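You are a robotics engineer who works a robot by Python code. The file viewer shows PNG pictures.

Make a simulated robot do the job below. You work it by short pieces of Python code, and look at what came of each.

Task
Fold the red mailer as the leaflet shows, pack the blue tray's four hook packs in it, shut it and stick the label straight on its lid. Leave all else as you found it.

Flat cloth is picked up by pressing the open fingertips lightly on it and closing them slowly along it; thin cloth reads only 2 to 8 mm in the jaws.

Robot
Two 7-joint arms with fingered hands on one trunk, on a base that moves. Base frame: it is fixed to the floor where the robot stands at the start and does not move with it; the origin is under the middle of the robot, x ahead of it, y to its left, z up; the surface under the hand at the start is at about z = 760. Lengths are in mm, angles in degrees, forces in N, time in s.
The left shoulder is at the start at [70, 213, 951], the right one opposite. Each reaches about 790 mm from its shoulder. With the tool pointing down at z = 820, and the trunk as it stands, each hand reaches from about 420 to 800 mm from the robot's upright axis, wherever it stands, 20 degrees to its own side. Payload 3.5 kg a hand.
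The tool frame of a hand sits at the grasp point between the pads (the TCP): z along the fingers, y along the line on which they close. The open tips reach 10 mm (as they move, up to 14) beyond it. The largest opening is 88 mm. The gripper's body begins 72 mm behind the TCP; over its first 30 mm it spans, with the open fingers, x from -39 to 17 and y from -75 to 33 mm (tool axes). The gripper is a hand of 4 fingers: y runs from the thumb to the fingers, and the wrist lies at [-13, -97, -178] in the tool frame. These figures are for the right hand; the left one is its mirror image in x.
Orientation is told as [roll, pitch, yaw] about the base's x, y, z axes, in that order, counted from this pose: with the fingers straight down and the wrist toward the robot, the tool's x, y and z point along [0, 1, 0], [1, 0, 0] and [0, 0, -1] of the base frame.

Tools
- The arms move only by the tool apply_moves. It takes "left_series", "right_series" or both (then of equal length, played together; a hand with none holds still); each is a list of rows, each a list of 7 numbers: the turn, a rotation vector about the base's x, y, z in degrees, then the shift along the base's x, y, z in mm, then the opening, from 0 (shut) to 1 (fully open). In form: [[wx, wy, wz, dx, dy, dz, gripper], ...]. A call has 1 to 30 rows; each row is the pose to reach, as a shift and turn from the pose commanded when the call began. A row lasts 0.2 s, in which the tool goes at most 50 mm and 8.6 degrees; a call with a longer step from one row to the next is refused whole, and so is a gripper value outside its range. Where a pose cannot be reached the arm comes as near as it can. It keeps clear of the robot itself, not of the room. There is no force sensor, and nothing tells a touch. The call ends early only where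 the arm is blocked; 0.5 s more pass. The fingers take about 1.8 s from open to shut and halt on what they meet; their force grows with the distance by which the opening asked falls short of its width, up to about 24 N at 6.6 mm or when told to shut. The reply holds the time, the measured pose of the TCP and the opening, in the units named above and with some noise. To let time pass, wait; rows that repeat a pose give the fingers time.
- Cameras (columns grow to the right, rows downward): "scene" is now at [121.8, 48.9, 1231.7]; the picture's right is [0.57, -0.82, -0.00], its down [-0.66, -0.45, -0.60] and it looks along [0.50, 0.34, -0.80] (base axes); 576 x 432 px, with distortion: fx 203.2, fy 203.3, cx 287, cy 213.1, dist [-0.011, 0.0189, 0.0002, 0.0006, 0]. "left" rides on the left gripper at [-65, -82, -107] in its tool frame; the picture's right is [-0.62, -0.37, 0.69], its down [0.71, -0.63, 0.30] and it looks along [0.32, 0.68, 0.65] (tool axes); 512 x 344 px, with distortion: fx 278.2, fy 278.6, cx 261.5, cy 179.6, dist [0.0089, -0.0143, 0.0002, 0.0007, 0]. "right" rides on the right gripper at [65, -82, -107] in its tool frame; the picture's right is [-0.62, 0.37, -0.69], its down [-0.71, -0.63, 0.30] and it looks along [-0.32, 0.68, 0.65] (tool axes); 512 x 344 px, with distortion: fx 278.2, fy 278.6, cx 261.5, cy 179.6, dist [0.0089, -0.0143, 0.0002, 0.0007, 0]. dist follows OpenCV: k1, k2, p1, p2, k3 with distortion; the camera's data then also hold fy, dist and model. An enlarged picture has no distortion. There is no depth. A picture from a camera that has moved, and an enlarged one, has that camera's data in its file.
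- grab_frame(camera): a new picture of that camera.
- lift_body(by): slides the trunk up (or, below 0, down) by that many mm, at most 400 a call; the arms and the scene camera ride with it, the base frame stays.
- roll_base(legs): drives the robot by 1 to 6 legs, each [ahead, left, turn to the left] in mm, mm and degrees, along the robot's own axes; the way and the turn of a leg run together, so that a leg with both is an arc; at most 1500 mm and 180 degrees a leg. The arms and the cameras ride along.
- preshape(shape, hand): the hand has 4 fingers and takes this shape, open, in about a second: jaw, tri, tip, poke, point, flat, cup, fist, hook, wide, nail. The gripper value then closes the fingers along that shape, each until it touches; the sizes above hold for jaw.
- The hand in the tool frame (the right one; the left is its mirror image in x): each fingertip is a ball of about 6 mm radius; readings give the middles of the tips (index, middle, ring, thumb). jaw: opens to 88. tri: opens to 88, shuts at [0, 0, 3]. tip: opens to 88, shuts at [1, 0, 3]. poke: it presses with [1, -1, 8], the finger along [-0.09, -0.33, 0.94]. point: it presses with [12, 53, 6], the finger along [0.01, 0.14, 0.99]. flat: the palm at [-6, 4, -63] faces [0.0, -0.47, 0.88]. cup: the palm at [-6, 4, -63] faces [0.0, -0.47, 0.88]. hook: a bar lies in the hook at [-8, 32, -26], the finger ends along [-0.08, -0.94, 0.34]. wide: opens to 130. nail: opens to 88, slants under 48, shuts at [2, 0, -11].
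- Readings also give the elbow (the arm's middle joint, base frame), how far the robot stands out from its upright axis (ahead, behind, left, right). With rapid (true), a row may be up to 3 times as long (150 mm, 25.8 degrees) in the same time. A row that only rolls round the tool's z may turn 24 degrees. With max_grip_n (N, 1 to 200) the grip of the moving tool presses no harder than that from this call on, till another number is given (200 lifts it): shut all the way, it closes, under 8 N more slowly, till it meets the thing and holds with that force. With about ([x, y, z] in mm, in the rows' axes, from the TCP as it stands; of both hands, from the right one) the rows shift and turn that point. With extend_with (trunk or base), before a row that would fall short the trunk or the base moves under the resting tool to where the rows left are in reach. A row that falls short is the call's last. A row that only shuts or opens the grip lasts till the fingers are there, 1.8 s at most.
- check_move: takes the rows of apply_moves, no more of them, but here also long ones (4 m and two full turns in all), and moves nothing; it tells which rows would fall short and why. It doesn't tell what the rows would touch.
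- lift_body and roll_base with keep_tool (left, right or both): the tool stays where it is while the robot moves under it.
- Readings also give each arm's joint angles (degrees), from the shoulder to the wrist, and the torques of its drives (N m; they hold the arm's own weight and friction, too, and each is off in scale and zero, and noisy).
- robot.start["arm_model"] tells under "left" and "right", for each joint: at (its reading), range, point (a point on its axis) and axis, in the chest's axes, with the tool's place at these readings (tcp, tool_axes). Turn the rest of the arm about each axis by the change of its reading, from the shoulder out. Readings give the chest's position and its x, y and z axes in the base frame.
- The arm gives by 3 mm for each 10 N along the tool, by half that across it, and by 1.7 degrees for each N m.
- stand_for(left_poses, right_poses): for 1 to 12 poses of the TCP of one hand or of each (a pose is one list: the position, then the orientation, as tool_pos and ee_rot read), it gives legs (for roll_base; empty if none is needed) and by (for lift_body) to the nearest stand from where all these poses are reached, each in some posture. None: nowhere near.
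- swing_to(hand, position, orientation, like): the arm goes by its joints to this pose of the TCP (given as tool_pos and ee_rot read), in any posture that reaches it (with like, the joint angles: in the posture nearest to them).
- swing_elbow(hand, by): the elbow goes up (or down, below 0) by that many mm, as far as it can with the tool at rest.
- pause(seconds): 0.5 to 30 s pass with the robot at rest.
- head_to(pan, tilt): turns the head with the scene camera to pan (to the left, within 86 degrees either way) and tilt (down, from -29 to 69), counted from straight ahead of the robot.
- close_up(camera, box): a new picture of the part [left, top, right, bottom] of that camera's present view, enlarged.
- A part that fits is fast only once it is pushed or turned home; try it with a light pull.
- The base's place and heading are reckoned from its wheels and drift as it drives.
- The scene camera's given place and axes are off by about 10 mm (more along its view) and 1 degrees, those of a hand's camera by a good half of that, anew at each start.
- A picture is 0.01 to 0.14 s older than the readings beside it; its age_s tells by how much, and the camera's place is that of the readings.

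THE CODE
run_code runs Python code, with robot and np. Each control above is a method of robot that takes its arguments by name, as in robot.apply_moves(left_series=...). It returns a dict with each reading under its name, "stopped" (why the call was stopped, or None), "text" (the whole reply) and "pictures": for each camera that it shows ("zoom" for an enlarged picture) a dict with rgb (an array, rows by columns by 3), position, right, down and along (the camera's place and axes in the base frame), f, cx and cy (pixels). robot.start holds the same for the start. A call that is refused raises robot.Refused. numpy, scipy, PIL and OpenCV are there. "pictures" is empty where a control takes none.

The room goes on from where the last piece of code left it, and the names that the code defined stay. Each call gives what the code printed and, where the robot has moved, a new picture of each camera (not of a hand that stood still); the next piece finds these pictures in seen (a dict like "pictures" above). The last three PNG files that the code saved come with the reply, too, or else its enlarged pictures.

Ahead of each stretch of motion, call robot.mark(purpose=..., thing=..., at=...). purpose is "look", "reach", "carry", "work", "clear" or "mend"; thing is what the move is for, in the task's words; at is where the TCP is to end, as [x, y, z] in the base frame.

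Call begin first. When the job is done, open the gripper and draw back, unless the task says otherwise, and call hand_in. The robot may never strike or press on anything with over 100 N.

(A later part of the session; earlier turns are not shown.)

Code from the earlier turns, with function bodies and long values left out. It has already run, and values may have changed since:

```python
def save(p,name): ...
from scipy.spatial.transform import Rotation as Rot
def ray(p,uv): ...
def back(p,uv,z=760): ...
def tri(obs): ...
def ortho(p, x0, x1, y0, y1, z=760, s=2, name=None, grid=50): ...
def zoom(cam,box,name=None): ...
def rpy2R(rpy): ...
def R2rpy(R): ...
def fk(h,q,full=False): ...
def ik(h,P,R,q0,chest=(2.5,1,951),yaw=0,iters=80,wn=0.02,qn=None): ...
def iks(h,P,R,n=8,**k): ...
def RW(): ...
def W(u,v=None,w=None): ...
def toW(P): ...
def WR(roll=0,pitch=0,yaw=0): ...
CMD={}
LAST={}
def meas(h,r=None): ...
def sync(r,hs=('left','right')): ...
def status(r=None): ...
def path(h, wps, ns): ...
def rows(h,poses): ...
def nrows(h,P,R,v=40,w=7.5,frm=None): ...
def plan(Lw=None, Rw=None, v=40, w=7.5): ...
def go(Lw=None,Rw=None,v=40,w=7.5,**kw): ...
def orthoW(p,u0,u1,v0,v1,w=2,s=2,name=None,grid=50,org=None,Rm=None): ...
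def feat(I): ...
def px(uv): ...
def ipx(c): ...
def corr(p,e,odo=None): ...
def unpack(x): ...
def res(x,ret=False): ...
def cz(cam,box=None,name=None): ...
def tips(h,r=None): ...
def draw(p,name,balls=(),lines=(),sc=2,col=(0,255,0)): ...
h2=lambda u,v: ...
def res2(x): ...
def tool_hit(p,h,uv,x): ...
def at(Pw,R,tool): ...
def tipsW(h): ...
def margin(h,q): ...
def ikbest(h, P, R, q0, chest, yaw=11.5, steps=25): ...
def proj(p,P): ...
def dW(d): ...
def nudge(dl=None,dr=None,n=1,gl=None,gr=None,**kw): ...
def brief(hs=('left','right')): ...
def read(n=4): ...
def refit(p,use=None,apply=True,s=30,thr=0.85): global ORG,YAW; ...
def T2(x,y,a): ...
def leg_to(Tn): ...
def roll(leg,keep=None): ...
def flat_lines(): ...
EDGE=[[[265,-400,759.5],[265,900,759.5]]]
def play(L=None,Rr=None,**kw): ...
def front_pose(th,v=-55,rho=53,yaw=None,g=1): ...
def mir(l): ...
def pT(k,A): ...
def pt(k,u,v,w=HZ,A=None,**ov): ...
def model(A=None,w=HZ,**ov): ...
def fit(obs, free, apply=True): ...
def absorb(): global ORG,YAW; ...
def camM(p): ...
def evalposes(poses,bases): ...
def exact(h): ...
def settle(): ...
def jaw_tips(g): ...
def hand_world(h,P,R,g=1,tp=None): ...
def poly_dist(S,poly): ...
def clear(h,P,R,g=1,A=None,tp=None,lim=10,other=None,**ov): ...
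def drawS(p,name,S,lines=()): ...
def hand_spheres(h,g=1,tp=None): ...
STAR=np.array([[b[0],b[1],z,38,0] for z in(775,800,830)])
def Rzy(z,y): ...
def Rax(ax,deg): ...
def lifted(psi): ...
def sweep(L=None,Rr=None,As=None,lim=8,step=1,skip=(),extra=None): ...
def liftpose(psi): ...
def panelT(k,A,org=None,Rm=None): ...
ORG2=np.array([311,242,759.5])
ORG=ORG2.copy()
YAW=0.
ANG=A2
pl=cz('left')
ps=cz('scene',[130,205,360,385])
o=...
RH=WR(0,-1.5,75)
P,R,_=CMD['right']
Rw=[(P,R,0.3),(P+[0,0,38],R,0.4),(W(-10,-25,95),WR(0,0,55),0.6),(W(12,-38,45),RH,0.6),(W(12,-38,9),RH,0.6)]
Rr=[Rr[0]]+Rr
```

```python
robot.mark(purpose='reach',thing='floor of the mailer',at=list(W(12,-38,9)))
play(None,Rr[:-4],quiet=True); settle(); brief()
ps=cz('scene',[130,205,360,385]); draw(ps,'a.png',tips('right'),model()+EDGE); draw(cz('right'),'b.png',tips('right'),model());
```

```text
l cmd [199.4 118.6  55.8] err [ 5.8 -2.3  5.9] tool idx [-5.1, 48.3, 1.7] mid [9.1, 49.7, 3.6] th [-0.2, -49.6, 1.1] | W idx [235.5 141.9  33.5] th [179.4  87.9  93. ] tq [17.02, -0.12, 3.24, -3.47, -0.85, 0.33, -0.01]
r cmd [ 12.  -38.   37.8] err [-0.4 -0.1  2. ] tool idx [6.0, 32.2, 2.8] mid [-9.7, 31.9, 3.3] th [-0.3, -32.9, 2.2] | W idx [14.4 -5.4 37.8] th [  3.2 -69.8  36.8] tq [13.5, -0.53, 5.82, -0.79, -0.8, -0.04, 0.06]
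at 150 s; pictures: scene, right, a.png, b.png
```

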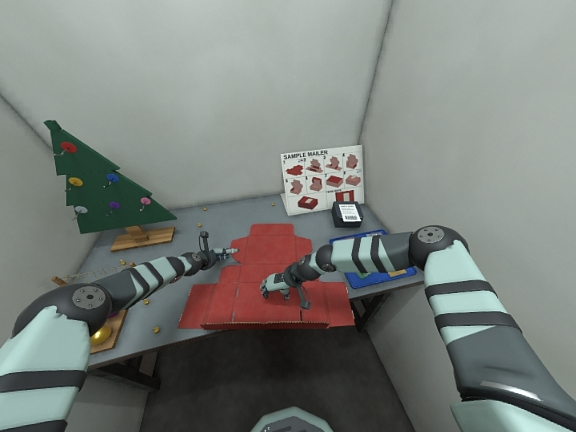

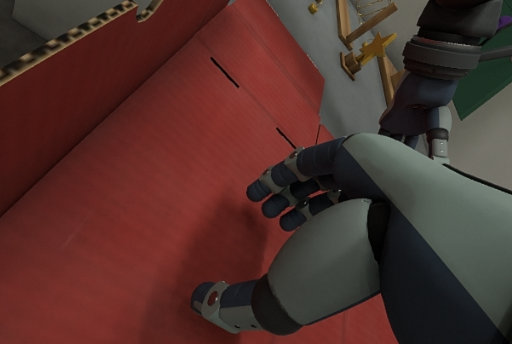

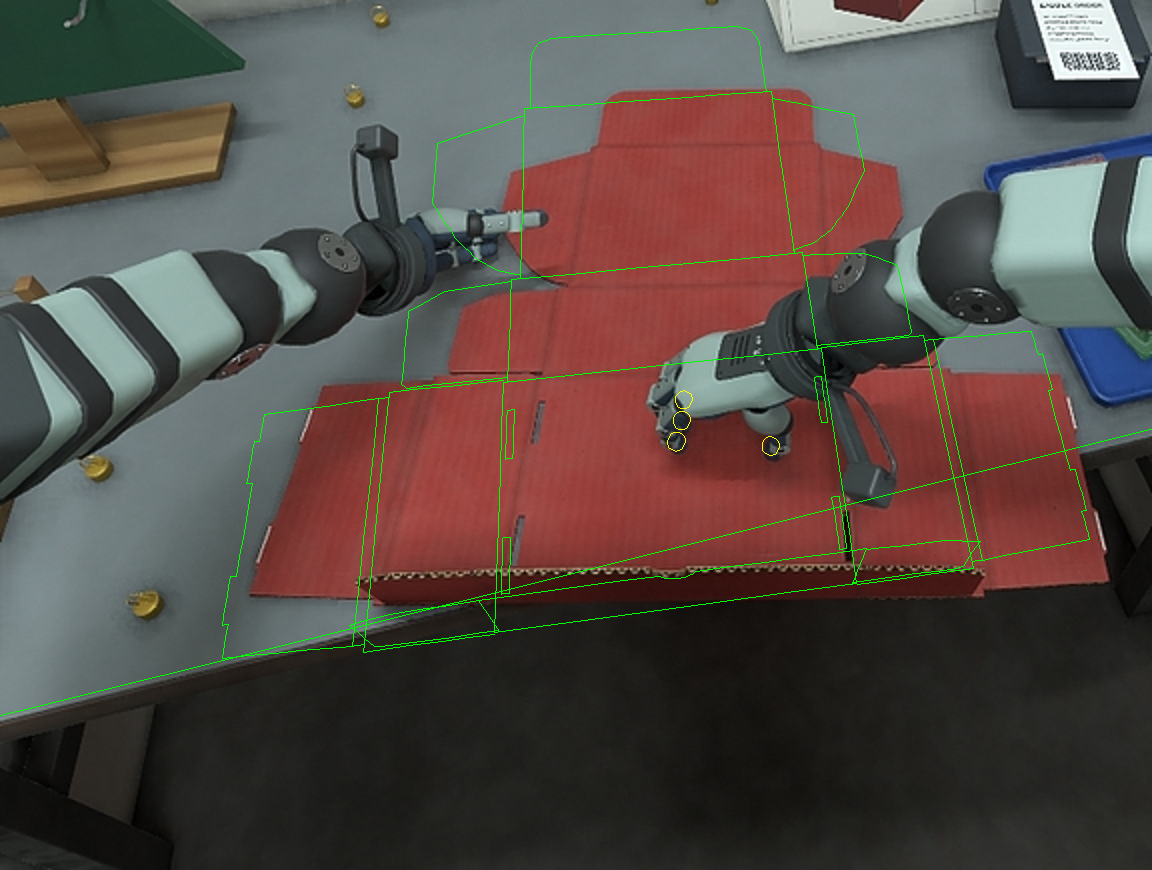

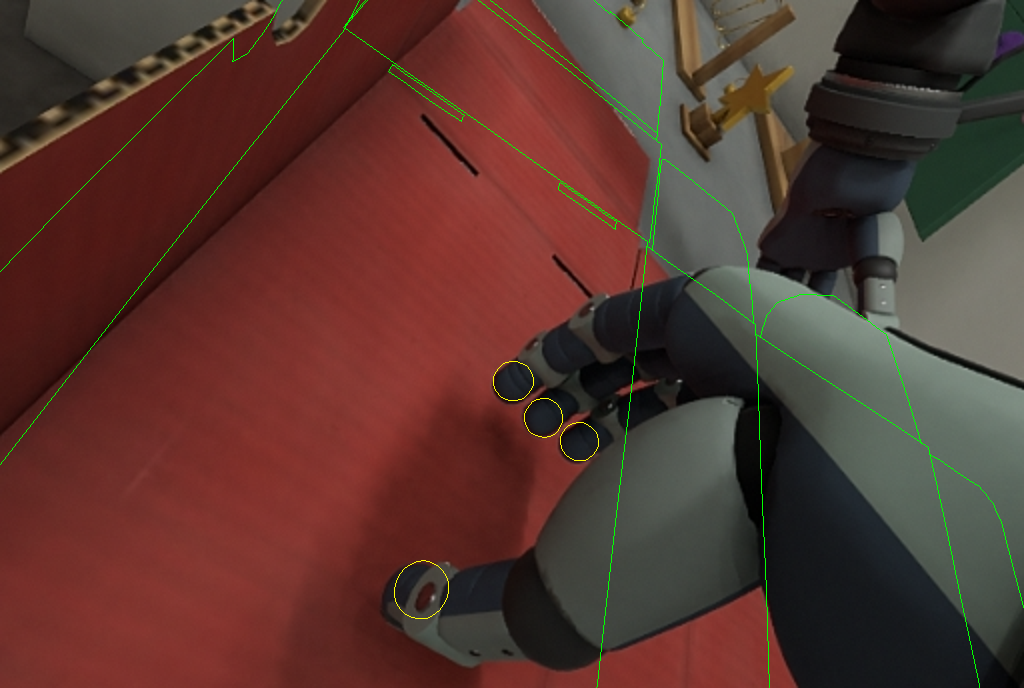

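```python
ANG.update(dz=0,rx=0,ry=0,B=0,lid=0,SL=0,SR=0,LL=0,F=87,rz=-7)
o=[(ps,(511,173),'LL',(282,177.5)),(ps,(896,167),'LR',(282,-177.5)),(ps,(903,214),'LR',(227,-177.5)),(ps,(323,386),'IL',(73,280.5)),(ps,(250,595),'IL',(-73,280.5)),(ps,(1109,582),'IR',(-73,-280.5)),(ps,(1060,376),'IR',(73,-280.5)),(ps,(461,310),'BL',(140,189.5)),(ps,(356,582),'FL',(-141,189.5)),(ps,(592,146),'lid',(312,107.5)),(ps,(820,143),'lid',(312,-107.5)),(ps,(542,402),'floor',(58,111.5,3)),(ps,(535,443),'floor',(25,111.5,3))]
fit(o,['du','dv','rz','F']); absorb(); print(ORG,YAW); refit(ps,use=[0,2,8,9,10,11,12,14,16,17,18,19]); print(ORG,YAW)
draw(ps,'a.png',tips('right'),model()+EDGE)
print([toW([265,y,760]).round() for y in(100,200,300,400)],tipsW('left').round())
def lid_pose(th,beta,u=215,v=140,org=None,Rm=None,g=0,tilt=0):
    # left hand pinching the left lid flap with the back wall at th
    t=np.array([np.cos(np.radians(th)),0,np.sin(np.radians(th))]); n=np.array([t[2],0,-t[0]]); b=np.radians(beta)
    z=-np.array([0,1,0.])*np.cos(b)-t*np.sin(b); y=n
    if tilt: a=np.radians(tilt); z,y=z*np.cos(a)+y*np.sin(a),y*np.cos(a)-z*np.sin(a)
    R=np.stack([np.cross(y,z),y,z],1); P=np.array([79,v,1.5])+t*(u-79)
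    org=ORG if org is None else org; Rm=RW() if Rm is None else Rm
    return (org+Rm@P-Rm@R@np.array([0,0,3.]),Rm@R,g)
for be in(-25,-10,0):
    poses=[('left',*lid_pose(22,be,u=225)[:2]),('left',*lid_pose(22,be,org=ORG2,Rm=np.eye(3))[:2]),('left',*lid_pose(85,be+15,org=ORG2,Rm=np.eye(3))[:2]),('left',*lid_pose(125,20,org=ORG2,Rm=np.eye(3))[:2]),('right',W(-62,-50,5),WR(0,0,88))]
    evalposes(poses,[(-174,256,-1,1172),(-130,256,-1,1172),(-90,256,-1,1172)])
```

```text
{'du': 5.7, 'dv': -9.0, 'rz': -6.6, 'F': 82.0} res mm [ 0.4  0.6 -0.   1.1 -0.7  1.9  1.7  0.8  1.4 -0.2 -2.3 -0.9 -2.4 -0.3
  2.5 -1.3  0.2  0.  -0.4  2.  -1.   1.7  0.4 -0.8  0.   0.6]
[310.27488661 221.04448318 759.5       ] -12.633823535561612
refit 10 [ 0.6   0.92 -0.13] [0.4 0.1 1.5 1.8 0.5 0.3 0.3 2.3 0.4 3.6]
[311.06202962 221.81157286 759.5       ] -12.768268311808908
[array([ -18., -129.,    0.]), array([-40., -31.,   0.]), array([-62.,  66.,   0.]), array([-84., 164.,   0.])] [[210. 176.  34.]
 [201. 174.  22.]
 [189. 175.  14.]
 [161. 116.  93.]]
(-174, 256, -1, 1172) l -46(j4) l  17(j4) l  26(j5) l  25(j5) r  40(j4)
(-130, 256, -1, 1172) l -14(j4) l  47(j4) l  26(j5) l  24(j5) r  31(j4)
(-90, 256, -1, 1172) l  33(j4) l  55(j5) l  26(j5) l  24(j5) r  24(j4)
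(-174, 256, -1, 1172) l -70(j4) l -22(j4) l  33(j5) l  25(j5) r  40(j4)
(-130, 256, -1, 1172) l -37(j4) l  28(j4) l  34(j5) l  24(j5) r  31(j4)
(-90, 256, -1, 1172) l -11(j4) l  50(j4) l  34(j5) l  24(j5) r  24(j4)
(-174, 256, -1, 1172) l -87(j4) l -38(j4) l  39(j5) l  25(j5) r  40(j4)
(-130, 256, -1, 1172) l -54(j4) l  -9(j4) l  39(j5) l  24(j5) r  31(j4)
(-90, 256, -1, 1172) l -26(j4) l  39(j4) l  39(j5) l  24(j5) r  24(j4)
at 150 s; pictures: a.png
```

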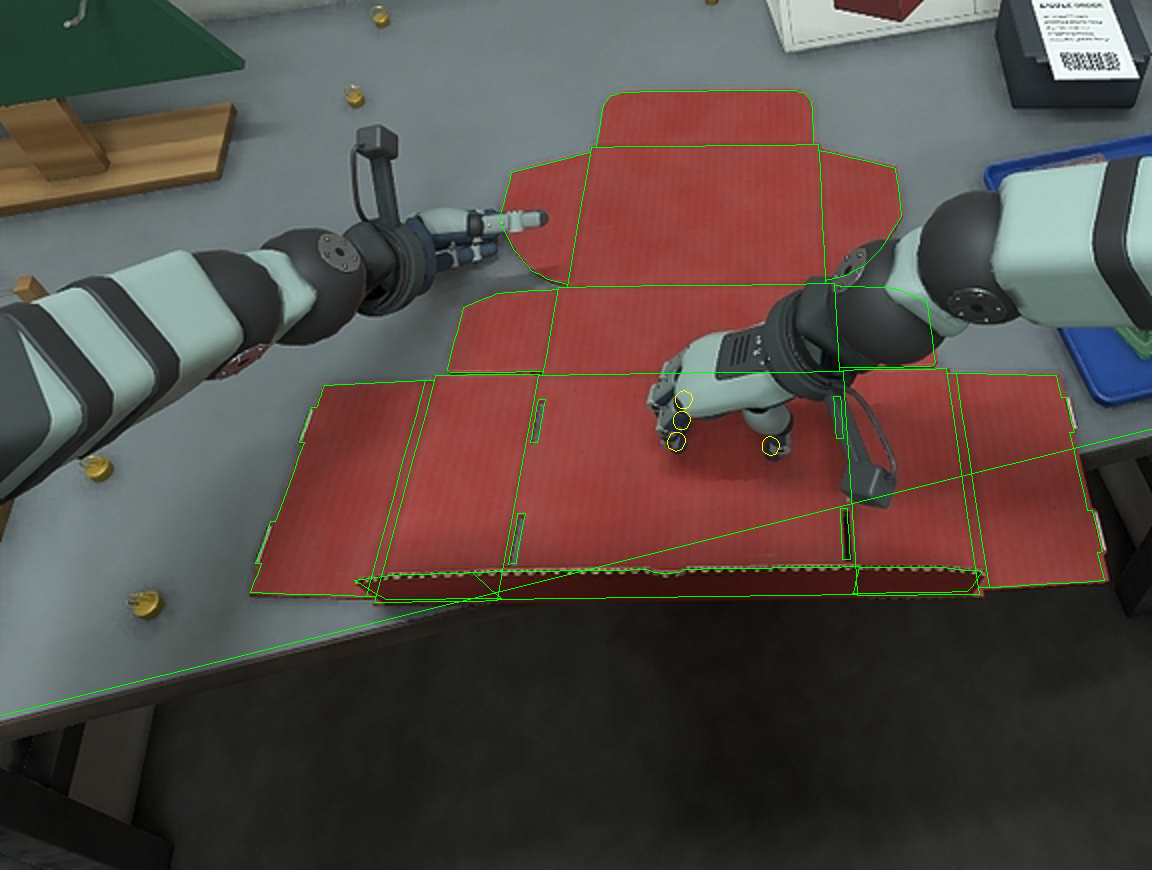

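```python
def rock(a):
    Rm=Rax([0,-1,0],a); o=np.array([265,0,759.5]); t=o-Rm@o   # base frame
    Rl=RW().T@Rm@RW(); tl=toW(Rm@ORG+t); e=Rot.from_matrix(Rl).as_euler('xyz',degrees=True)
    return Rm,t,dict(du=tl[0],dv=tl[1],dz=tl[2],rx=e[0],ry=e[1],rz=e[2])
RS=Rax([0,-1,0],4)@rpy2R([0,-0.5,88]); PS=W(-56,-72,11.5)
def rpose(a): Rm,t,_=rock(a); return (Rm@PS+t,Rm@RS,0.6)
print((PS+jaw_tips(0.6)@RS.T).round(1))
for a in(0,17): print(a,clear('right',*rpose(a),**rock(a)[2],lim=12))
Rm,t,ov=rock(17)
Lp=lid_pose(-1,-25,u=222,v=142,org=Rm@ORG+t,Rm=Rm@RW(),g=0.6,tilt=8)
print(toW(Lp[0]),R2rpy(Lp[1]))
Lpre=(Lp[0]-Lp[1][:,2]*62,Lp[1],0.6)
print('in',clear('left',*Lp,**ov,lim=15,other=STAR),'shut',clear('left',Lp[0],Lp[1],0,**ov,lim=15))
for a in(0,6,12,17): print('pre',a,clear('left',*Lpre,**rock(a)[2],lim=15,other=STAR))
evalposes([('left',*Lpre[:2]),('left',*Lp[:2]),('right',*rpose(0)[:2]),('right',*rpose(17)[:2])],[(-110,256,-1,1172),(-90,256,-1,1172),(-70,256,-1,1172)])
```

```text
[[236.9 196.  767.2]
 [250.9 196.1 767.6]
 [264.7 195.6 771.5]
 [239.6 131.2 767.4]]
0 {'floor:tip': -1, 'F:tip': 4, 'F:finger': 4, 'F:palm': 6, 'SR:tip': 7, 'table:tip': 6}
17 {'floor:tip': -1, 'F:tip': 4, 'F:finger': 4, 'F:palm': 6, 'SR:tip': 7, 'table:tip': 6}
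[208.38938895 141.89589003  85.2241774 ] [-73.64023978  73.62122524  29.72780839]
in {'BL:palm': 15} shut {'BL:palm': 15, 'LL:tip': -3, 'LL:finger': 11}
pre 0 {}
pre 6 {}
pre 12 {}
pre 17 {}
(-110, 256, -1, 1172) l  53(j2) l  45(j2) r  28(j4) r  21(j4)
(-90, 256, -1, 1172) l  56(j2) l  48(j2) r  24(j4) r  18(j4)
(-70, 256, -1, 1172) l  58(j2) l  51(j2) r  21(j4) r  15(j4)
at 150 s; pictures: none, as the robot has not moved
```

```python
PS=W(-55,-72,11.5)
Lw=[(CMD['left'][0]+dW([-5,35,20]),None,0.8),Lpre]
Rw=[(W(-25,-55,32),RS,0.6),(PS+[0,0,7],RS,0.6)]
L,Rr=plan(Lw,Rw,v=25); sweep(L,Rr)
L2=L+path('left',[Lp],[1]); play(L2,Rr+[rpose(17)],check=True)
evalposes([('left',*Lpre[:2]),('left',*Lp[:2])],[(-174,256,-1,1172),(-140,256,-1,1172)])
```

```text
8 rows; closest (mm,row): {'r floor:tip': (6, 7), 'r F:tip': (6, 7), 'r F:finger': (6, 7)}
left hand would fall short: row 9 (row 9: the arm is stretched; short by 58.0 mm and 1.0 degrees; the last pose is in reach with the trunk moved by -50.0 mm; with extend_with the robot looks for a place from which the rows are in reach)
left fingertips at the last pose, as now bent (base frame): [[567.0, 318.0, 804.0], [554.0, 314.0, 799.0], [541.0, 314.0, 795.0], [537.0, 303.0, 897.0]]
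right fingertips at the last pose, as now bent (base frame): [[236.0, 195.0, 760.0], [249.0, 195.0, 765.0], [261.0, 195.0, 773.0], [238.0, 130.0, 761.0]]
(-174, 256, -1, 1172) l  -6(j4) l -17(j4)
(-140, 256, -1, 1172) l  41(j4) l  31(j4)
at 153 s; pictures: scene
```

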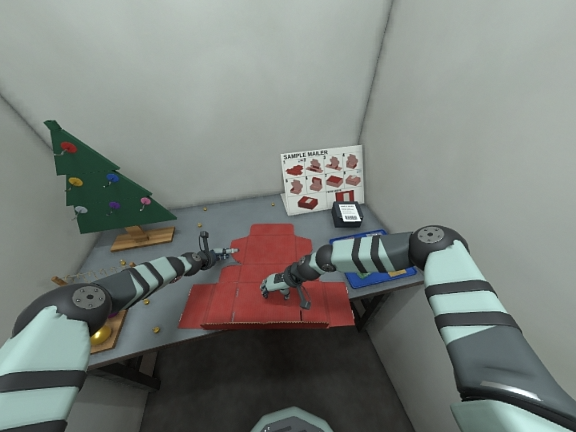

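```python
robot.mark(purpose='reach',thing='left lid flap',at=list(Lpre[0]))
roll([70,0,0],keep='both'); settle(); status()
for h in('left','right'): CMD[h][:2]=meas(h)
ps=cz('scene',[140,225,380,415]); refit(ps,use=[0,2,8,9,10,11,12,14,16,17,18,19]); print(ORG,YAW)
Rm,t,ov=rock(17); PS=W(-55,-72,11.5)
Lp=lid_pose(-1,-25,u=222,v=142,org=Rm@ORG+t,Rm=Rm@RW(),g=0.6,tilt=8); Lpre=(Lp[0]-Lp[1][:,2]*62,Lp[1],0.6)
Lw=[(CMD['left'][0]+dW([-5,35,20]),None,0.8),Lpre]
Rw=[(W(-25,-55,32),RS,0.6),(PS+[0,0,7],RS,0.6)]
L,Rr=plan(Lw,Rw,v=25); play(L+[Lp],Rr+[rpose(17)],check=True);
```

```text
base [-108.2, 254.8, -1.2] stopped None
t 155.6 stopped None chest [-100.8, 251.8, 1163.7]
left W [179.7 148.6  62.1] rpy [-59.6  39.7  53.1] err [ 3.  -0.1  6.4] [ 0.8 -0.1 -0.2] w 82.1 jaw 
   q [97.4, 21.8, 30.3, 83.2, -5.1, 13.3, 54.6] tq [15.86, 0.23, 3.83, -1.89, -0.95, 0.29, -0.09] 
   tips [[-5.1, 48.3, 1.7], [9.1, 49.7, 3.6], [23.1, 50.5, 0.3], [-0.2, -49.6, 1.1]] elb [253.1, 552.7, 1176.1]
right W [  4.5 -28.7  39.6] rpy [ 0.1 -1.4 81.5] err [-4.6  0.2  1.8] [-0.1  0.1 -0.3] w 51.5 jaw 
   q [92.5, 36.4, 53.3, 111.7, 17.1, 9.2, -95.4] tq [11.89, 0.45, 4.9, 0.59, -0.9, -0.08, 0.05] 
   tips [[6.0, 32.2, 2.8], [-9.7, 31.9, 3.3], [-23.2, 33.1, -0.4], [-0.3, -32.9, 2.2]] elb [206.2, -124.6, 1156.8]
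refit 11 [0.31 0.29 0.  ] [0.3 0.2 1.3 1.2 1.8 0.2 0.2 0.3 2.3 0.3 3.3]
[311.43027706 222.02820211 759.5       ] -12.765183301781047
every row is in reach
left fingertips at the last pose, as now bent (base frame): [[563.0, 319.0, 799.0], [550.0, 316.0, 794.0], [536.0, 315.0, 790.0], [533.0, 305.0, 892.0]]
right fingertips at the last pose, as now bent (base frame): [[237.0, 194.0, 758.0], [250.0, 194.0, 763.0], [262.0, 194.0, 771.0], [240.0, 129.0, 760.0]]
at 159 s; pictures: scene, 234_zoom.png
```

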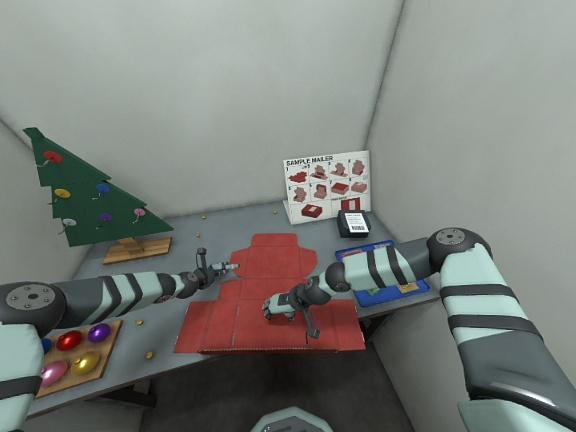

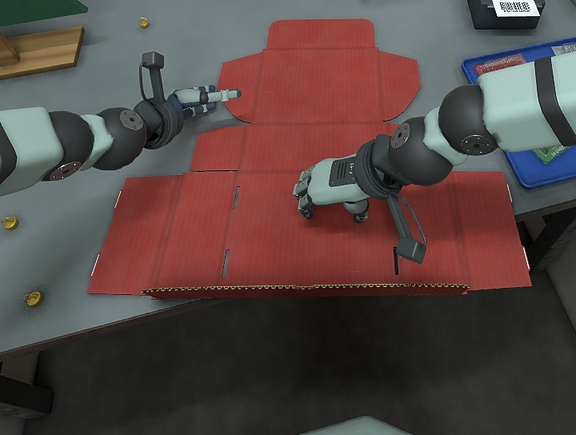

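```python
robot.mark(purpose='reach',thing='left lid flap',at=list(Lpre[0]))
play(L,Rr,quiet=True); settle(); brief()
eR=meas('right')[0]-CMD['right'][0]; eL=meas('left')[0]-CMD['left'][0]
robot.mark(purpose='work',thing='red mailer',at=list(rpose(17)[0]))
play(None,[(rpose(a)[0]-eR+[0,0,dz],rpose(a)[1],0.6) for a,dz in((0,3.5),(0,0),(3,0),(6,0),(9,0),(12,-.5),(15,-1),(17,-1))],quiet=True); settle(); brief()
pl=cz('left'); ps=cz('scene',[140,215,380,405])
draw(pl,'a.png',tips('left'),model(**ov)); draw(ps,'b.png',tips('left'),model(**ov));
```

```text
l cmd [180.5 197.1  90.3] err [ 1.  -0.3 -2.6] tool idx [-4.9, 33.1, 3.6] mid [8.9, 33.9, 3.2] th [0.2, -32.1, 2.7] | W idx [194.2 201.9  56.9] th [175.9 188.1 118.1] tq [15.27, -0.24, 3.87, -2.53, -1.15, -0.02, -0.07]
r cmd [-55.  -72.   18.5] err [ 1.1 -4.2 -0.8] tool idx [6.0, 32.2, 2.8] mid [-9.7, 31.9, 3.3] th [-0.3, -32.9, 2.2] | W idx [-65.5 -45.5  15. ] th [ -47.5 -108.4   15. ] tq [10.01, -0.29, 4.89, 0.86, -0.79, -0.26, 0.03]
l cmd [180.5 197.1  90.3] err [ 0.7 -0.6 -2.7] tool idx [-5.4, 31.2, 4.2] mid [8.9, 33.9, 3.2] th [0.0, -34.1, 2.8] | W idx [194.3 201.   58.8] th [175.4 187.5 120. ] tq [15.74, -0.16, 4.27, -2.52, -1.03, 0.04, -0.05]
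r cmd [-58.4 -68.4   4. ] err [ 0.1 -1.8  1. ] tool idx [4.6, 32.8, 3.1] mid [-9.7, 31.9, 3.3] th [0.2, -33.5, 3.3] | W idx [-67.6 -38.4   1.2] th [ -51.  -102.8    1.2] tq [8.22, 0.94, 3.56, 0.79, -0.69, -0.01, -0.01]
at 164 s; pictures: scene, right, left, a.png, b.png
```

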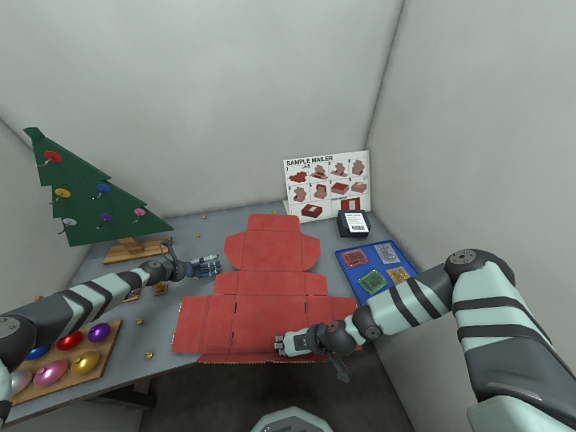

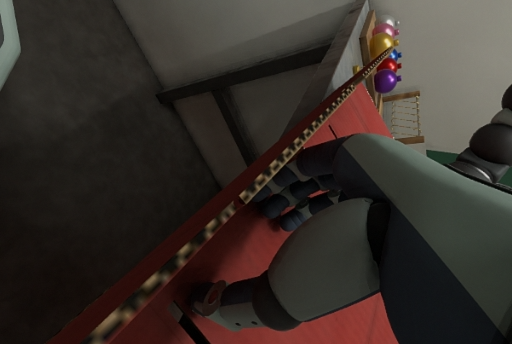

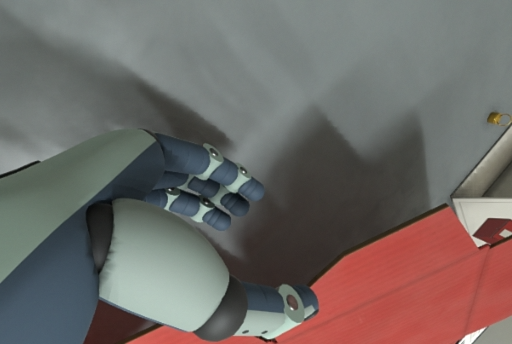

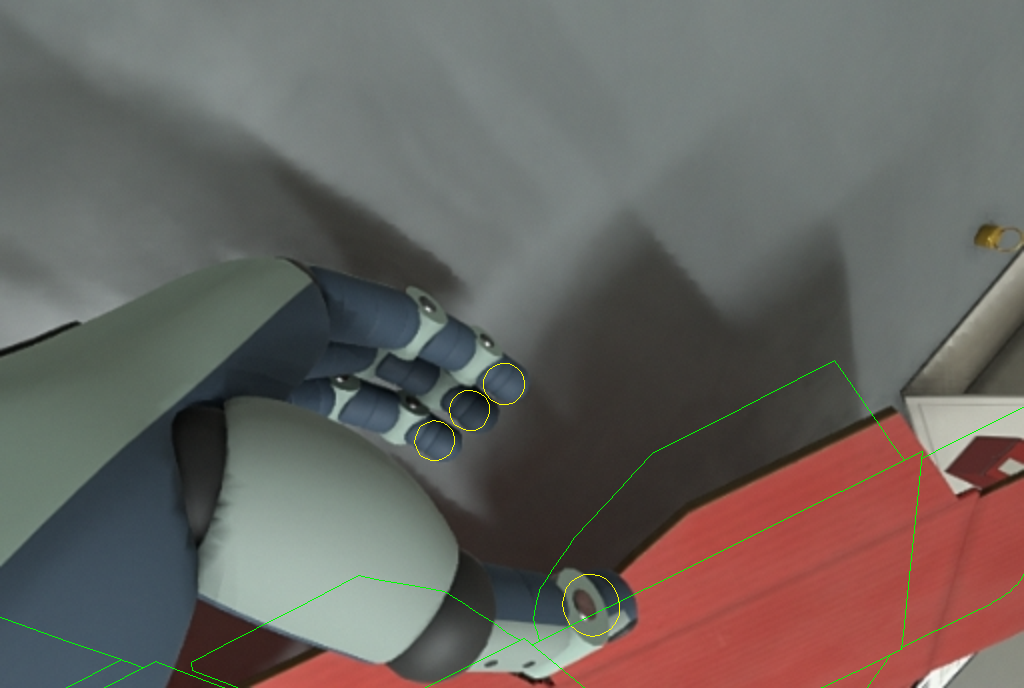

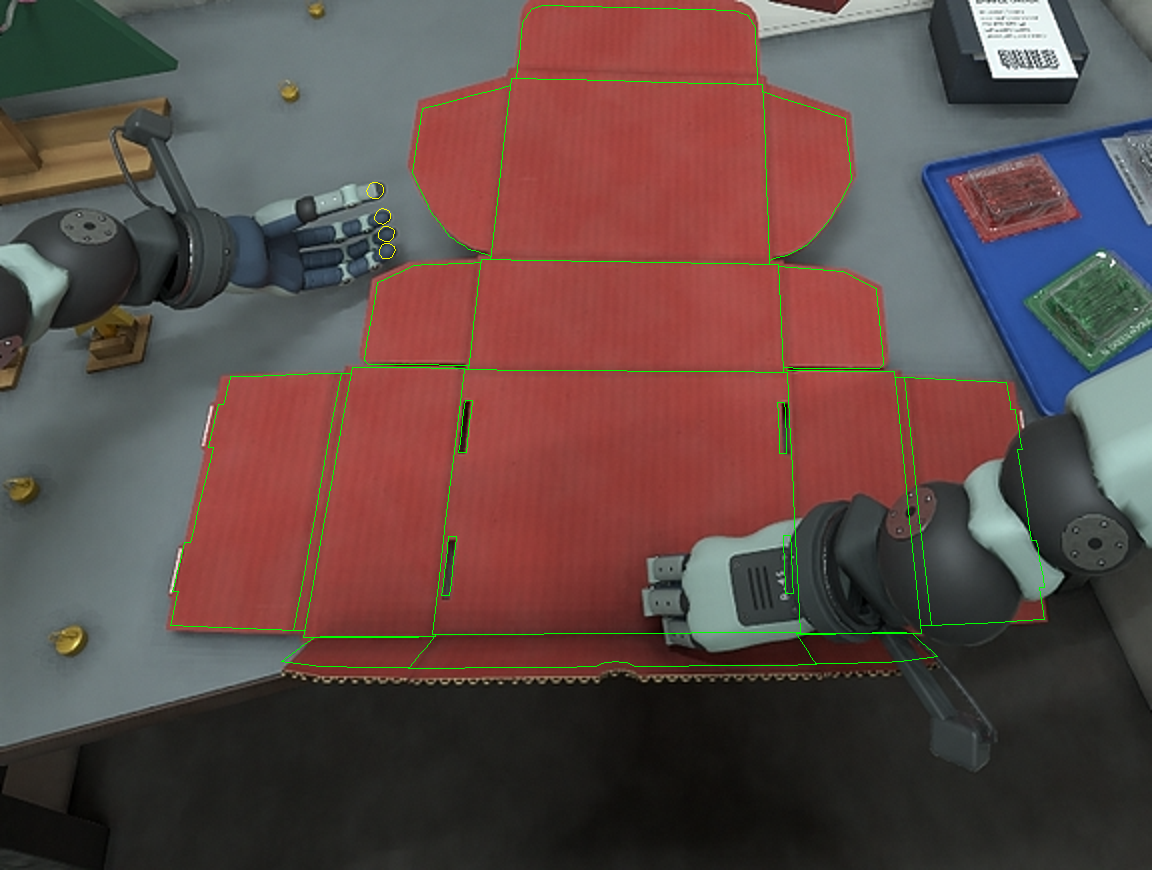

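```python
ANG.update({k:float(v) for k,v in ov.items()})
o=[(ps,(418,100),'LL',(282,177.5)),(ps,(408,165),'LL',(227,177.5)),(ps,(851,113),'LR',(282,-177.5)),(ps,(856,176),'LR',(227,-177.5)),(ps,(222,377),'IL',(73,280.5)),(ps,(167,629),'IL',(-73,280.5)),(ps,(1012,382),'IR',(73,-280.5)),(ps,(1048,622),'IR',(-73,-280.5)),(ps,(372,280),'BL',(140,189.5)),(ps,(884,287),'BR',(140,-189.5)),(ps,(282,675),'FL',(-141,189.5)),(ps,(508,69),'lid',(312,107.5)),(ps,(766,77),'lid',(312,-107.5)),
(pl,(893,408),'LL',(282,177.5)),(pl,(688,507),'LL',(227,177.5))]
fit(o,['du','dv','dz','rx','ry','rz','B','lid','F'])
def flap_pose(u,v,beta,tilt,g,A=None):
    Rk,tk=panelT('lid',A or ANG); b=np.radians(beta); a=np.radians(tilt)
    z=np.array([-np.sin(b),-np.cos(b),0]); y=np.array([0,0,-1.]); z,y=z*np.cos(a)+y*np.sin(a),y*np.cos(a)-z*np.sin(a)
    R=Rk@np.stack([np.cross(y,z),y,z],1); return (tk+Rk@np.array([u,v,1.5])-R@np.array([0,0,3.]),R,g)
Lp=flap_pose(224,140,-25,8,0.6); print(toW(Lp[0]),R2rpy(Lp[1]),clear('left',*Lp,lim=15,other=STAR))
L,_=plan([(Lp[0]-Lp[1][:,2]*45-eL,Lp[1],0.6),(Lp[0]-eL,Lp[1],0.35)],None,v=15); sweep(L,None,skip=('r ',)); play(L,None,check=True);
```

```text
{'du': -5.4, 'dv': -1.9, 'dz': 21.0, 'rx': 4.5, 'ry': -20.1, 'rz': -0.8, 'B': -1.6, 'lid': -0.6, 'F': 81.4} res mm [ 0.3  0.4 -0.1  0.4 -0.3 -1.   0.2 -0.5  0.8 -1.1 -0.1 -0.4  0.6  0.
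 -1.1 -0.7  0.9 -1.  -2.1 -0.6 -1.6 -0.2  1.1  0.3  0.1 -0.3 -2.2  2.1
 -2.1  1.7]
[202.81520617 137.72032587 105.42452351] [-77.23167751  71.47975703  26.37118965] {}
6 rows; closest (mm,row): {}
every row is in reach
left fingertips at the last pose, as now bent (base frame): [[553.0, 313.0, 838.0], [540.0, 311.0, 833.0], [527.0, 311.0, 829.0], [530.0, 304.0, 898.0]]
at 164 s; pictures: scene
```

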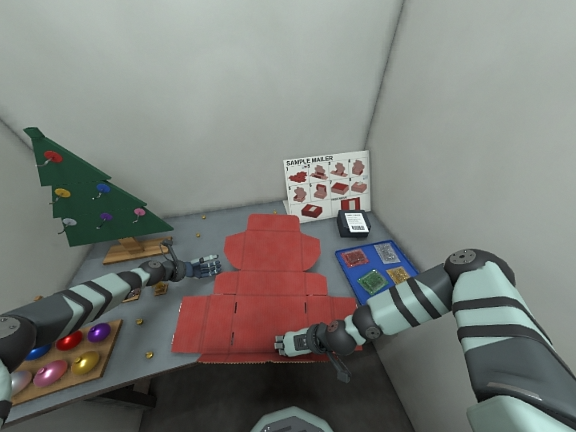

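```python
robot.mark(purpose='reach',thing='left lid flap',at=list(Lp[0]))
play(L+[(L[-1][0],L[-1][1],0.0)],None,quiet=True); settle(); brief(); print(LAST['r']['left_width'])
pl=cz('left'); ps=cz('scene',[140,215,380,405])
draw(pl,'a.png',tips('left'),model()); draw(ps,'b.png',tips('left'),model());
```

```text
l cmd [201.9 138.  108.1] err [-2.6 -0.1  0. ] tool idx [-5.4, 2.7, 1.8] mid [10.2, 2.8, 3.1] th [0.0, -7.1, 0.5] | W idx [205.4 139.1 107.1] th [197.7 136.1 114.8] tq [16.53, 0.36, 4.32, -2.22, -1.16, 0.11, 0.0]
r cmd [-58.4 -68.4   4. ] err [-0.5 -2.  -0.6] tool idx [5.5, 31.4, 2.9] mid [-9.3, 32.7, 2.4] th [-0.3, -32.5, 2.0] | W idx [-69.  -40.2  -0.4] th [ -51.7 -102.     0.7] tq [8.7, 1.17, 3.06, 0.72, -0.37, 0.37, 0.06]
0.5
at 168 s; pictures: scene, left, a.png, b.png
```

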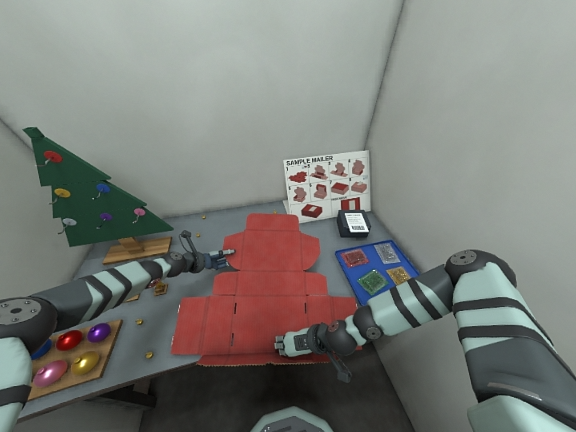

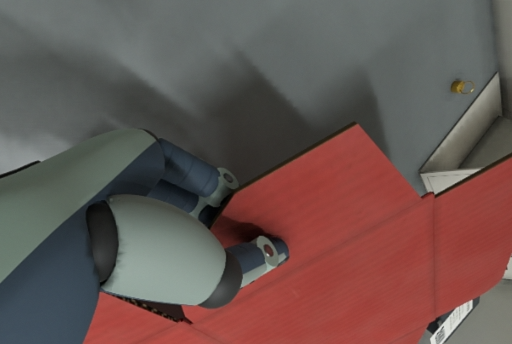

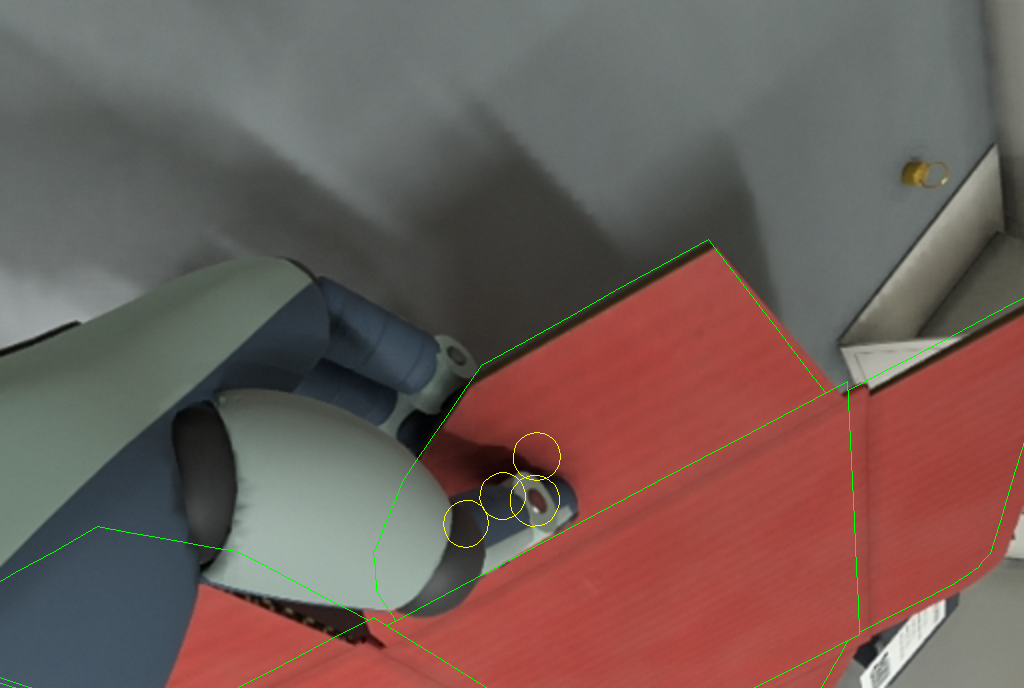

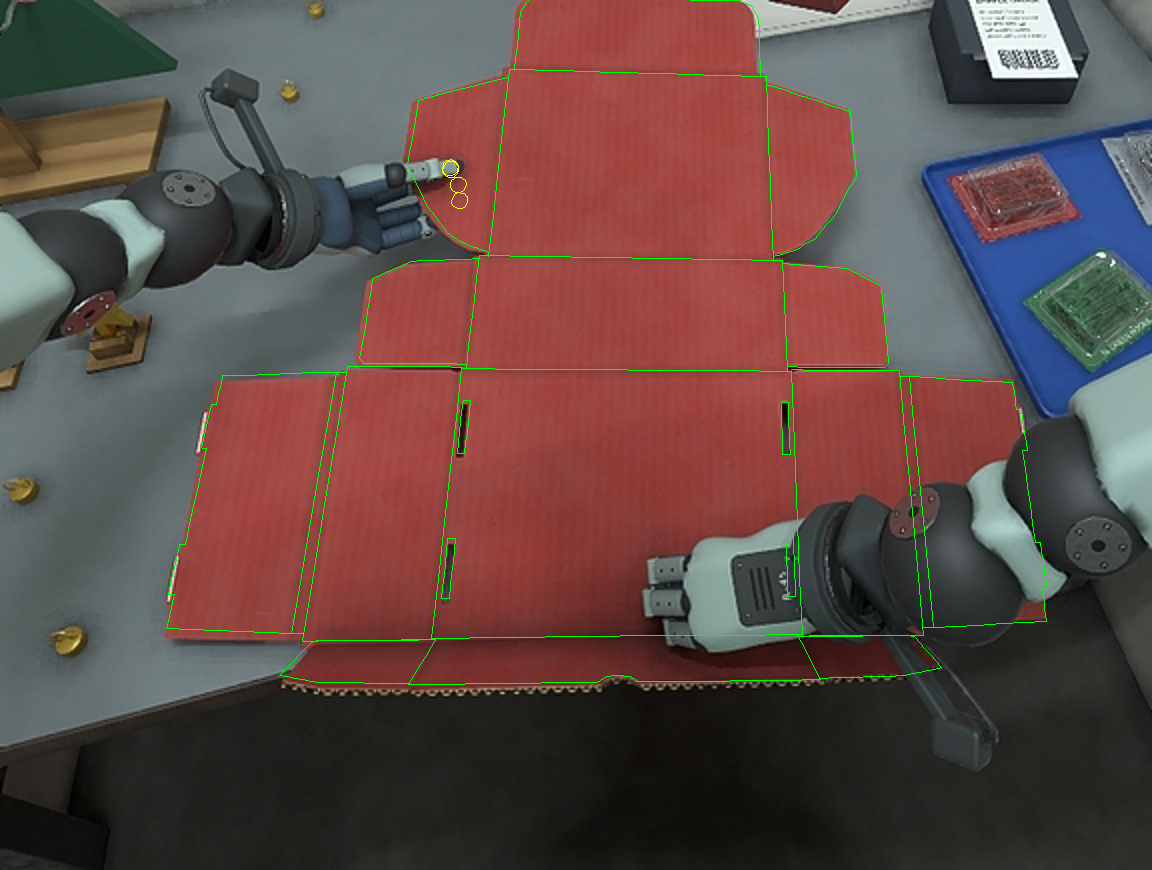

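```python
Rk,tk=panelT('lid',ANG); Pm,Rm_=CMD['left'][:2]; REL=(Rk.T@(Pm-tk),Rk.T@Rm_); print(REL[0])
ORG2=np.array([313,242,759.5]); FLAT={**ANG,'du':0,'dv':0,'dz':0,'rx':0,'ry':0,'rz':0,'B':0,'lid':0,'F':82}
Rk,tk=panelT('lid',{**FLAT,'B':25},ORG2,np.eye(3)); Pl=tk+Rk@REL[0]+[3,0,0]
Rl=panelT('lid',{**FLAT,'B':17},ORG2,np.eye(3))[0]@REL[1]
RH=rpy2R([0,-1,85]); P,R,_=CMD['right']
Lw=[(None,None,0),(Pl,Rl,0)]; Rw=[(P+[22,0,42],Rax([0,1,0],10)@R,0.6),(ORG2+[12,-38,48],RH,0.6)]
L,Rr=plan(Lw,Rw,v=[16,12]); play(L,Rr,check=True)
robot.mark(purpose='carry',thing='red mailer',at=list(Pl))
play(L,Rr,quiet=True); settle()
ORG=ORG2.copy(); YAW=0.; ANG={**FLAT,'ry':-14,'dz':12,'du':3}; brief()
ps=cz('scene',[140,215,380,405]); draw(ps,'b.png',tips('right'),model()+EDGE);
```

```text
[222.64180274 143.21654754   4.69865609]
every row is in reach
left fingertips at the last pose, as now bent (base frame): [[529.0, 385.0, 823.0], [517.0, 378.0, 819.0], [504.0, 375.0, 815.0], [522.0, 383.0, 831.0]]
right fingertips at the last pose, as now bent (base frame): [[323.0, 235.0, 804.0], [337.0, 234.0, 804.0], [351.0, 233.0, 807.0], [322.0, 169.0, 804.0]]
l cmd [210.8 143.2  65.1] err [-0.   0.6 -0.3] tool idx [-5.2, 3.1, 3.1] mid [9.8, 3.3, 1.1] th [-0.5, -5.9, 0.5] | W idx [217.4 143.6  63.1] th [210.1 142.8  70.6] tq [15.04, 0.26, 4.48, -1.45, -1.31, 0.07, 0.03]
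r cmd [ 12. -38.  48.] err [ 0.5 -2.4 -3.2] tool idx [5.5, 31.4, 2.9] mid [-9.0, 32.8, 3.6] th [-0.3, -32.5, 2.0] | W idx [ 9.8 -8.6 42.5] th [  9.8 -72.7  42.2] tq [12.01, -0.07, 4.98, -0.53, -0.89, -0.28, 0.01]
at 171 s; pictures: scene, right, left, b.png
```

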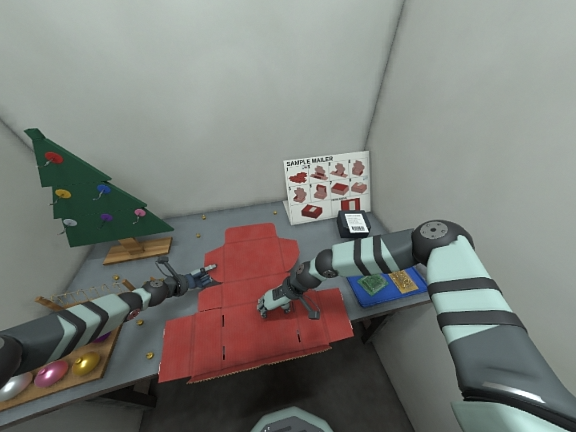

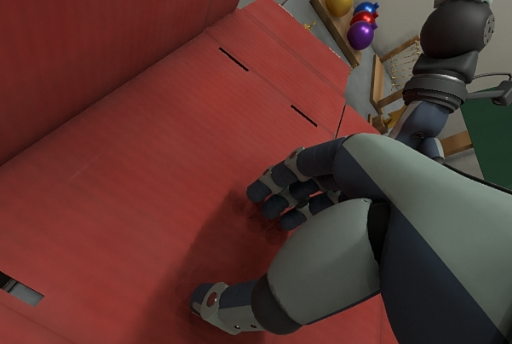

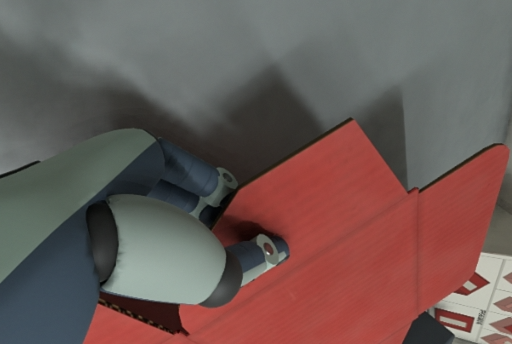

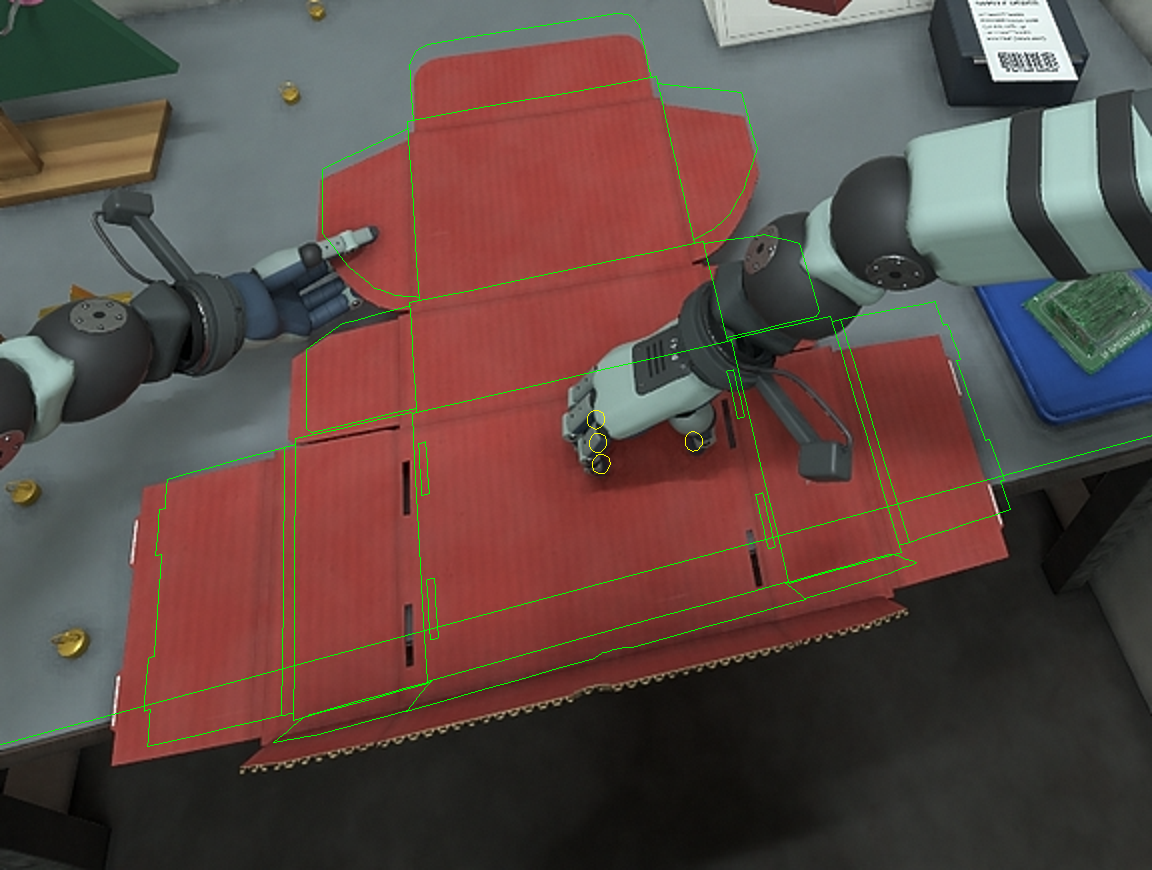

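```python
pl=cz('left'); pr=cz('right')
o=[(ps,(321,178),'LL',(282,177.5)),(ps,(744,116),'LR',(282,-177.5)),(ps,(759,172),'LR',(227,-177.5)),(ps,(144,487),'IL',(73,280.5)),(ps,(111,765),'IL',(-73,280.5)),(ps,(939,336),'IR',(73,-280.5)),(ps,(1008,557),'IR',(-73,-280.5)),(ps,(292,358),'BL',(140,189.5)),(ps,(240,770),'FL',(-141,189.5)),(ps,(907,610),'FR',(-141,-189.5)),(ps,(407,133),'lid',(312,107.5)),(ps,(661,97),'lid',(312,-107.5)),(ps,(406,461),'floor',(58,111.5,3)),(ps,(407,514),'floor',(25,111.5,3)),
(pl,(706,238),'LL',(282,177.5)),(pr,(440,96),'floor',(-58,111.5,3)),(pr,(495,140),'floor',(-25,111.5,3))]
fit(o,['du','dv','dz','rx','ry','rz','B','lid','F','LL'])
```

```text
{'du': -12.7, 'dv': 12.5, 'dz': 14.7, 'rx': 1.1, 'ry': -15.4, 'rz': -2.3, 'B': -1.9, 'lid': -3.0, 'F': 83.4, 'LL': -1.3} res mm [-0.9  0.7  1.  -0.7  0.5 -0.   0.6  0.1  2.4 -1.2 -1.7 -0.1 -2.1 -0.4
  0.6  0.5 -0.2 -0.5 -0.2  0.6  0.9  0.1 -0.9  0.2 -0.4 -0.2 -0.3  0.7
 -0.9  1.9 -0.3 -2.3  1.5 -0.8]
at 171 s; pictures: none, as the robot has not moved
```

```python
Rk,tk=panelT('lid',ANG); Pm,Rm_=meas('left'); REL=(Rk.T@(Pm-tk),Rk.T@Rm_); print(REL[0],R2rpy(REL[1]))
ANG['du']+=3; absorb(); ANG.update(dz=0,rx=0,ry=0,B=0,lid=0,LL=0); print(ORG,YAW)
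def back_pose(phi,g=0,spin=None,hand=None):
    Rk,tk=panelT('lid',{**ANG,'B':phi,'lid':0}); c=REL[0].copy(); c[0]-=np.interp(phi,[25,60],[0,1.3])
    P=tk+Rk@c
    ha=np.interp(phi,[25,60,95,135],[20,62,97,122]) if hand is None else hand
    sp=np.interp(phi,[25,95,135],[0,22,42]) if spin is None else spin
    R=panelT('lid',{**ANG,'B':ha,'lid':0})[0]@Rax([0,0,1],-sp)@REL[1]
    return (P,R,g)
print(toW(back_pose(25)[0]),toW(CMD['left'][0]))
for ph in(25,60,92,110,134):
    P,R,_=back_pose(ph); print(ph,toW(P).round(),(RW().T@R[:,2]).round(2),toW(P+R@[13,-97,-178]).round(),clear('left',P,R,0,B=ph-10,lid=15,LL=12,lim=15,other=STAR))
RH=WR(0,-1,87); R1=(W(27,-50,9),RH,0.6); R2=(W(15,-236,9),WR(0,-1,90),0.8)
print(clear('right',*R1,B=82,lid=15,lim=25),clear('right',*R2,B=124,lid=15,lim=25))
phs=list(range(25,135,10))+[134]
play([back_pose(p) for p in phs],[R1]*7+[(W(20,-140,30),RH,.7)]+[R2]*4,check=True);
```

```text
[224.32639043 139.93570215  -4.26947554] [-50.53496596  82.65881362  67.12558973]
[303.25360902 254.46235774 759.5       ] -2.293406445299112
[213.14872504 139.93570215  57.6886659 ] [215.16921817 139.47629417  65.10461591]
25 [213. 140.  58.] [ 0.47 -0.88  0.08] [ 82. 279. 127.] {'BL:palm': 14, 'LL:tip': -5, 'LL:finger': 7, 'table:tip': 14, 'table:finger': 11, 'table:palm': 13}
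60 [156. 140. 123.] [ 0.21 -0.95  0.22] [ 26. 296. 112.] {'LL:tip': -5, 'LL:finger': 5}
92 [ 80. 140. 146.] [ 0.07 -0.99  0.12] [-26. 306.  96.] {'LL:tip': -5, 'LL:finger': 5}
110 [ 35. 140. 139.] [ 0.09 -1.   -0.  ] [-65. 310.  91.] {'LL:tip': -5, 'LL:finger': 5}
134 [-17. 140. 109.] [ 0.19 -0.97 -0.16] [-120.  310.   68.] {'LL:tip': -5, 'LL:finger': 3, 'LL:palm': 13}
{'floor:tip': -4, 'floor:finger': 20, 'B:tip': 20, 'B:finger': 20, 'B:palm': 22, 'lid:finger': 25, 'lid:palm': 20, 'lid:wrist': 6, 'LR:palm': 21, 'LR:wrist': 0, 'table:tip': -1, 'table:finger': 23} {'BR:tip': 1, 'BR:finger': 1, 'BR:palm': 25, 'SR:tip': -3, 'PR:tip': -3, 'IR:tip': -3, 'IR:finger': 22, 'table:tip': 0, 'table:finger': 25}
every row is in reach
left fingertips at the last pose, as now bent (base frame): [[291.0, 390.0, 874.0], [300.0, 394.0, 862.0], [306.0, 399.0, 853.0], [286.0, 393.0, 865.0]]
right fingertips at the last pose, as now bent (base frame): [[305.0, 48.0, 765.0], [319.0, 48.0, 765.0], [333.0, 48.0, 768.0], [308.0, -17.0, 765.0]]
at 171 s; pictures: scene
```

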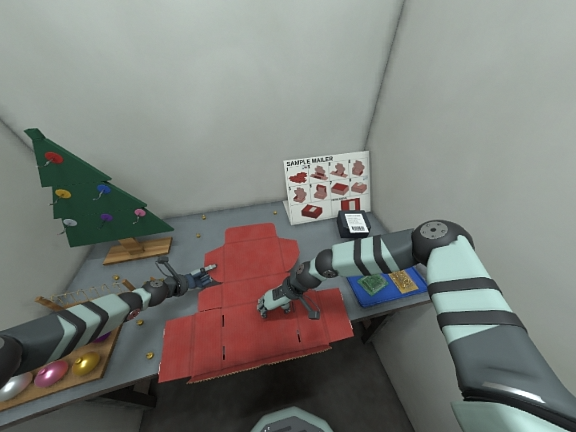

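```python
REL=(np.array([224.3,139.9,1.5]),REL[1])
RH=WR(0,-1,76); R1=(W(12,-48,9),RH,0.6); print(clear('right',*R1,B=82,lid=15,lim=25))
eR=meas('right')[0]-CMD['right'][0]
robot.mark(purpose='work',thing='back wall of the mailer',at=list(back_pose(92)[0]))
go([back_pose(26),back_pose(26)],[(W(12,-48,30)-eR,RH,0.6),(R1[0]-eR-[0,0,1],RH,0.6)],v=[20,7],quiet=True); settle(); brief()
ps=cz('scene',[140,215,380,405]); draw(ps,'a.png',tips('right'),model(B=24,lid=3))
```

```text
{'floor:tip': -4, 'floor:finger': 20, 'F:cam': 22, 'FR:cam': 23, 'table:tip': -1, 'table:finger': 23}
l cmd [209.6 139.9  65.2] err [-1.3 -1.  -0.8] tool idx [-5.2, 3.1, 3.1] mid [5.2, 2.7, 2.8] th [-0.3, -6.1, 0.7] | W idx [215.  138.9  64. ] th [206.3 137.6  70.1] tq [17.03, 1.43, 6.05, -3.17, -2.36, 0.66, 0.21]
r cmd [ 11.4 -45.6  11.2] err [2.5 0.6 3.5] tool idx [5.5, 31.4, 2.9] mid [-9.1, 31.2, 2.7] th [-2.2, -33.8, 1.6] | W idx [ 16.5 -13.3  12.4] th [  7.8 -78.3  12.3] tq [6.71, -0.57, 0.98, 0.12, 0.66, -0.37, -0.03]
at 173 s; pictures: scene, right, left, a.png
```

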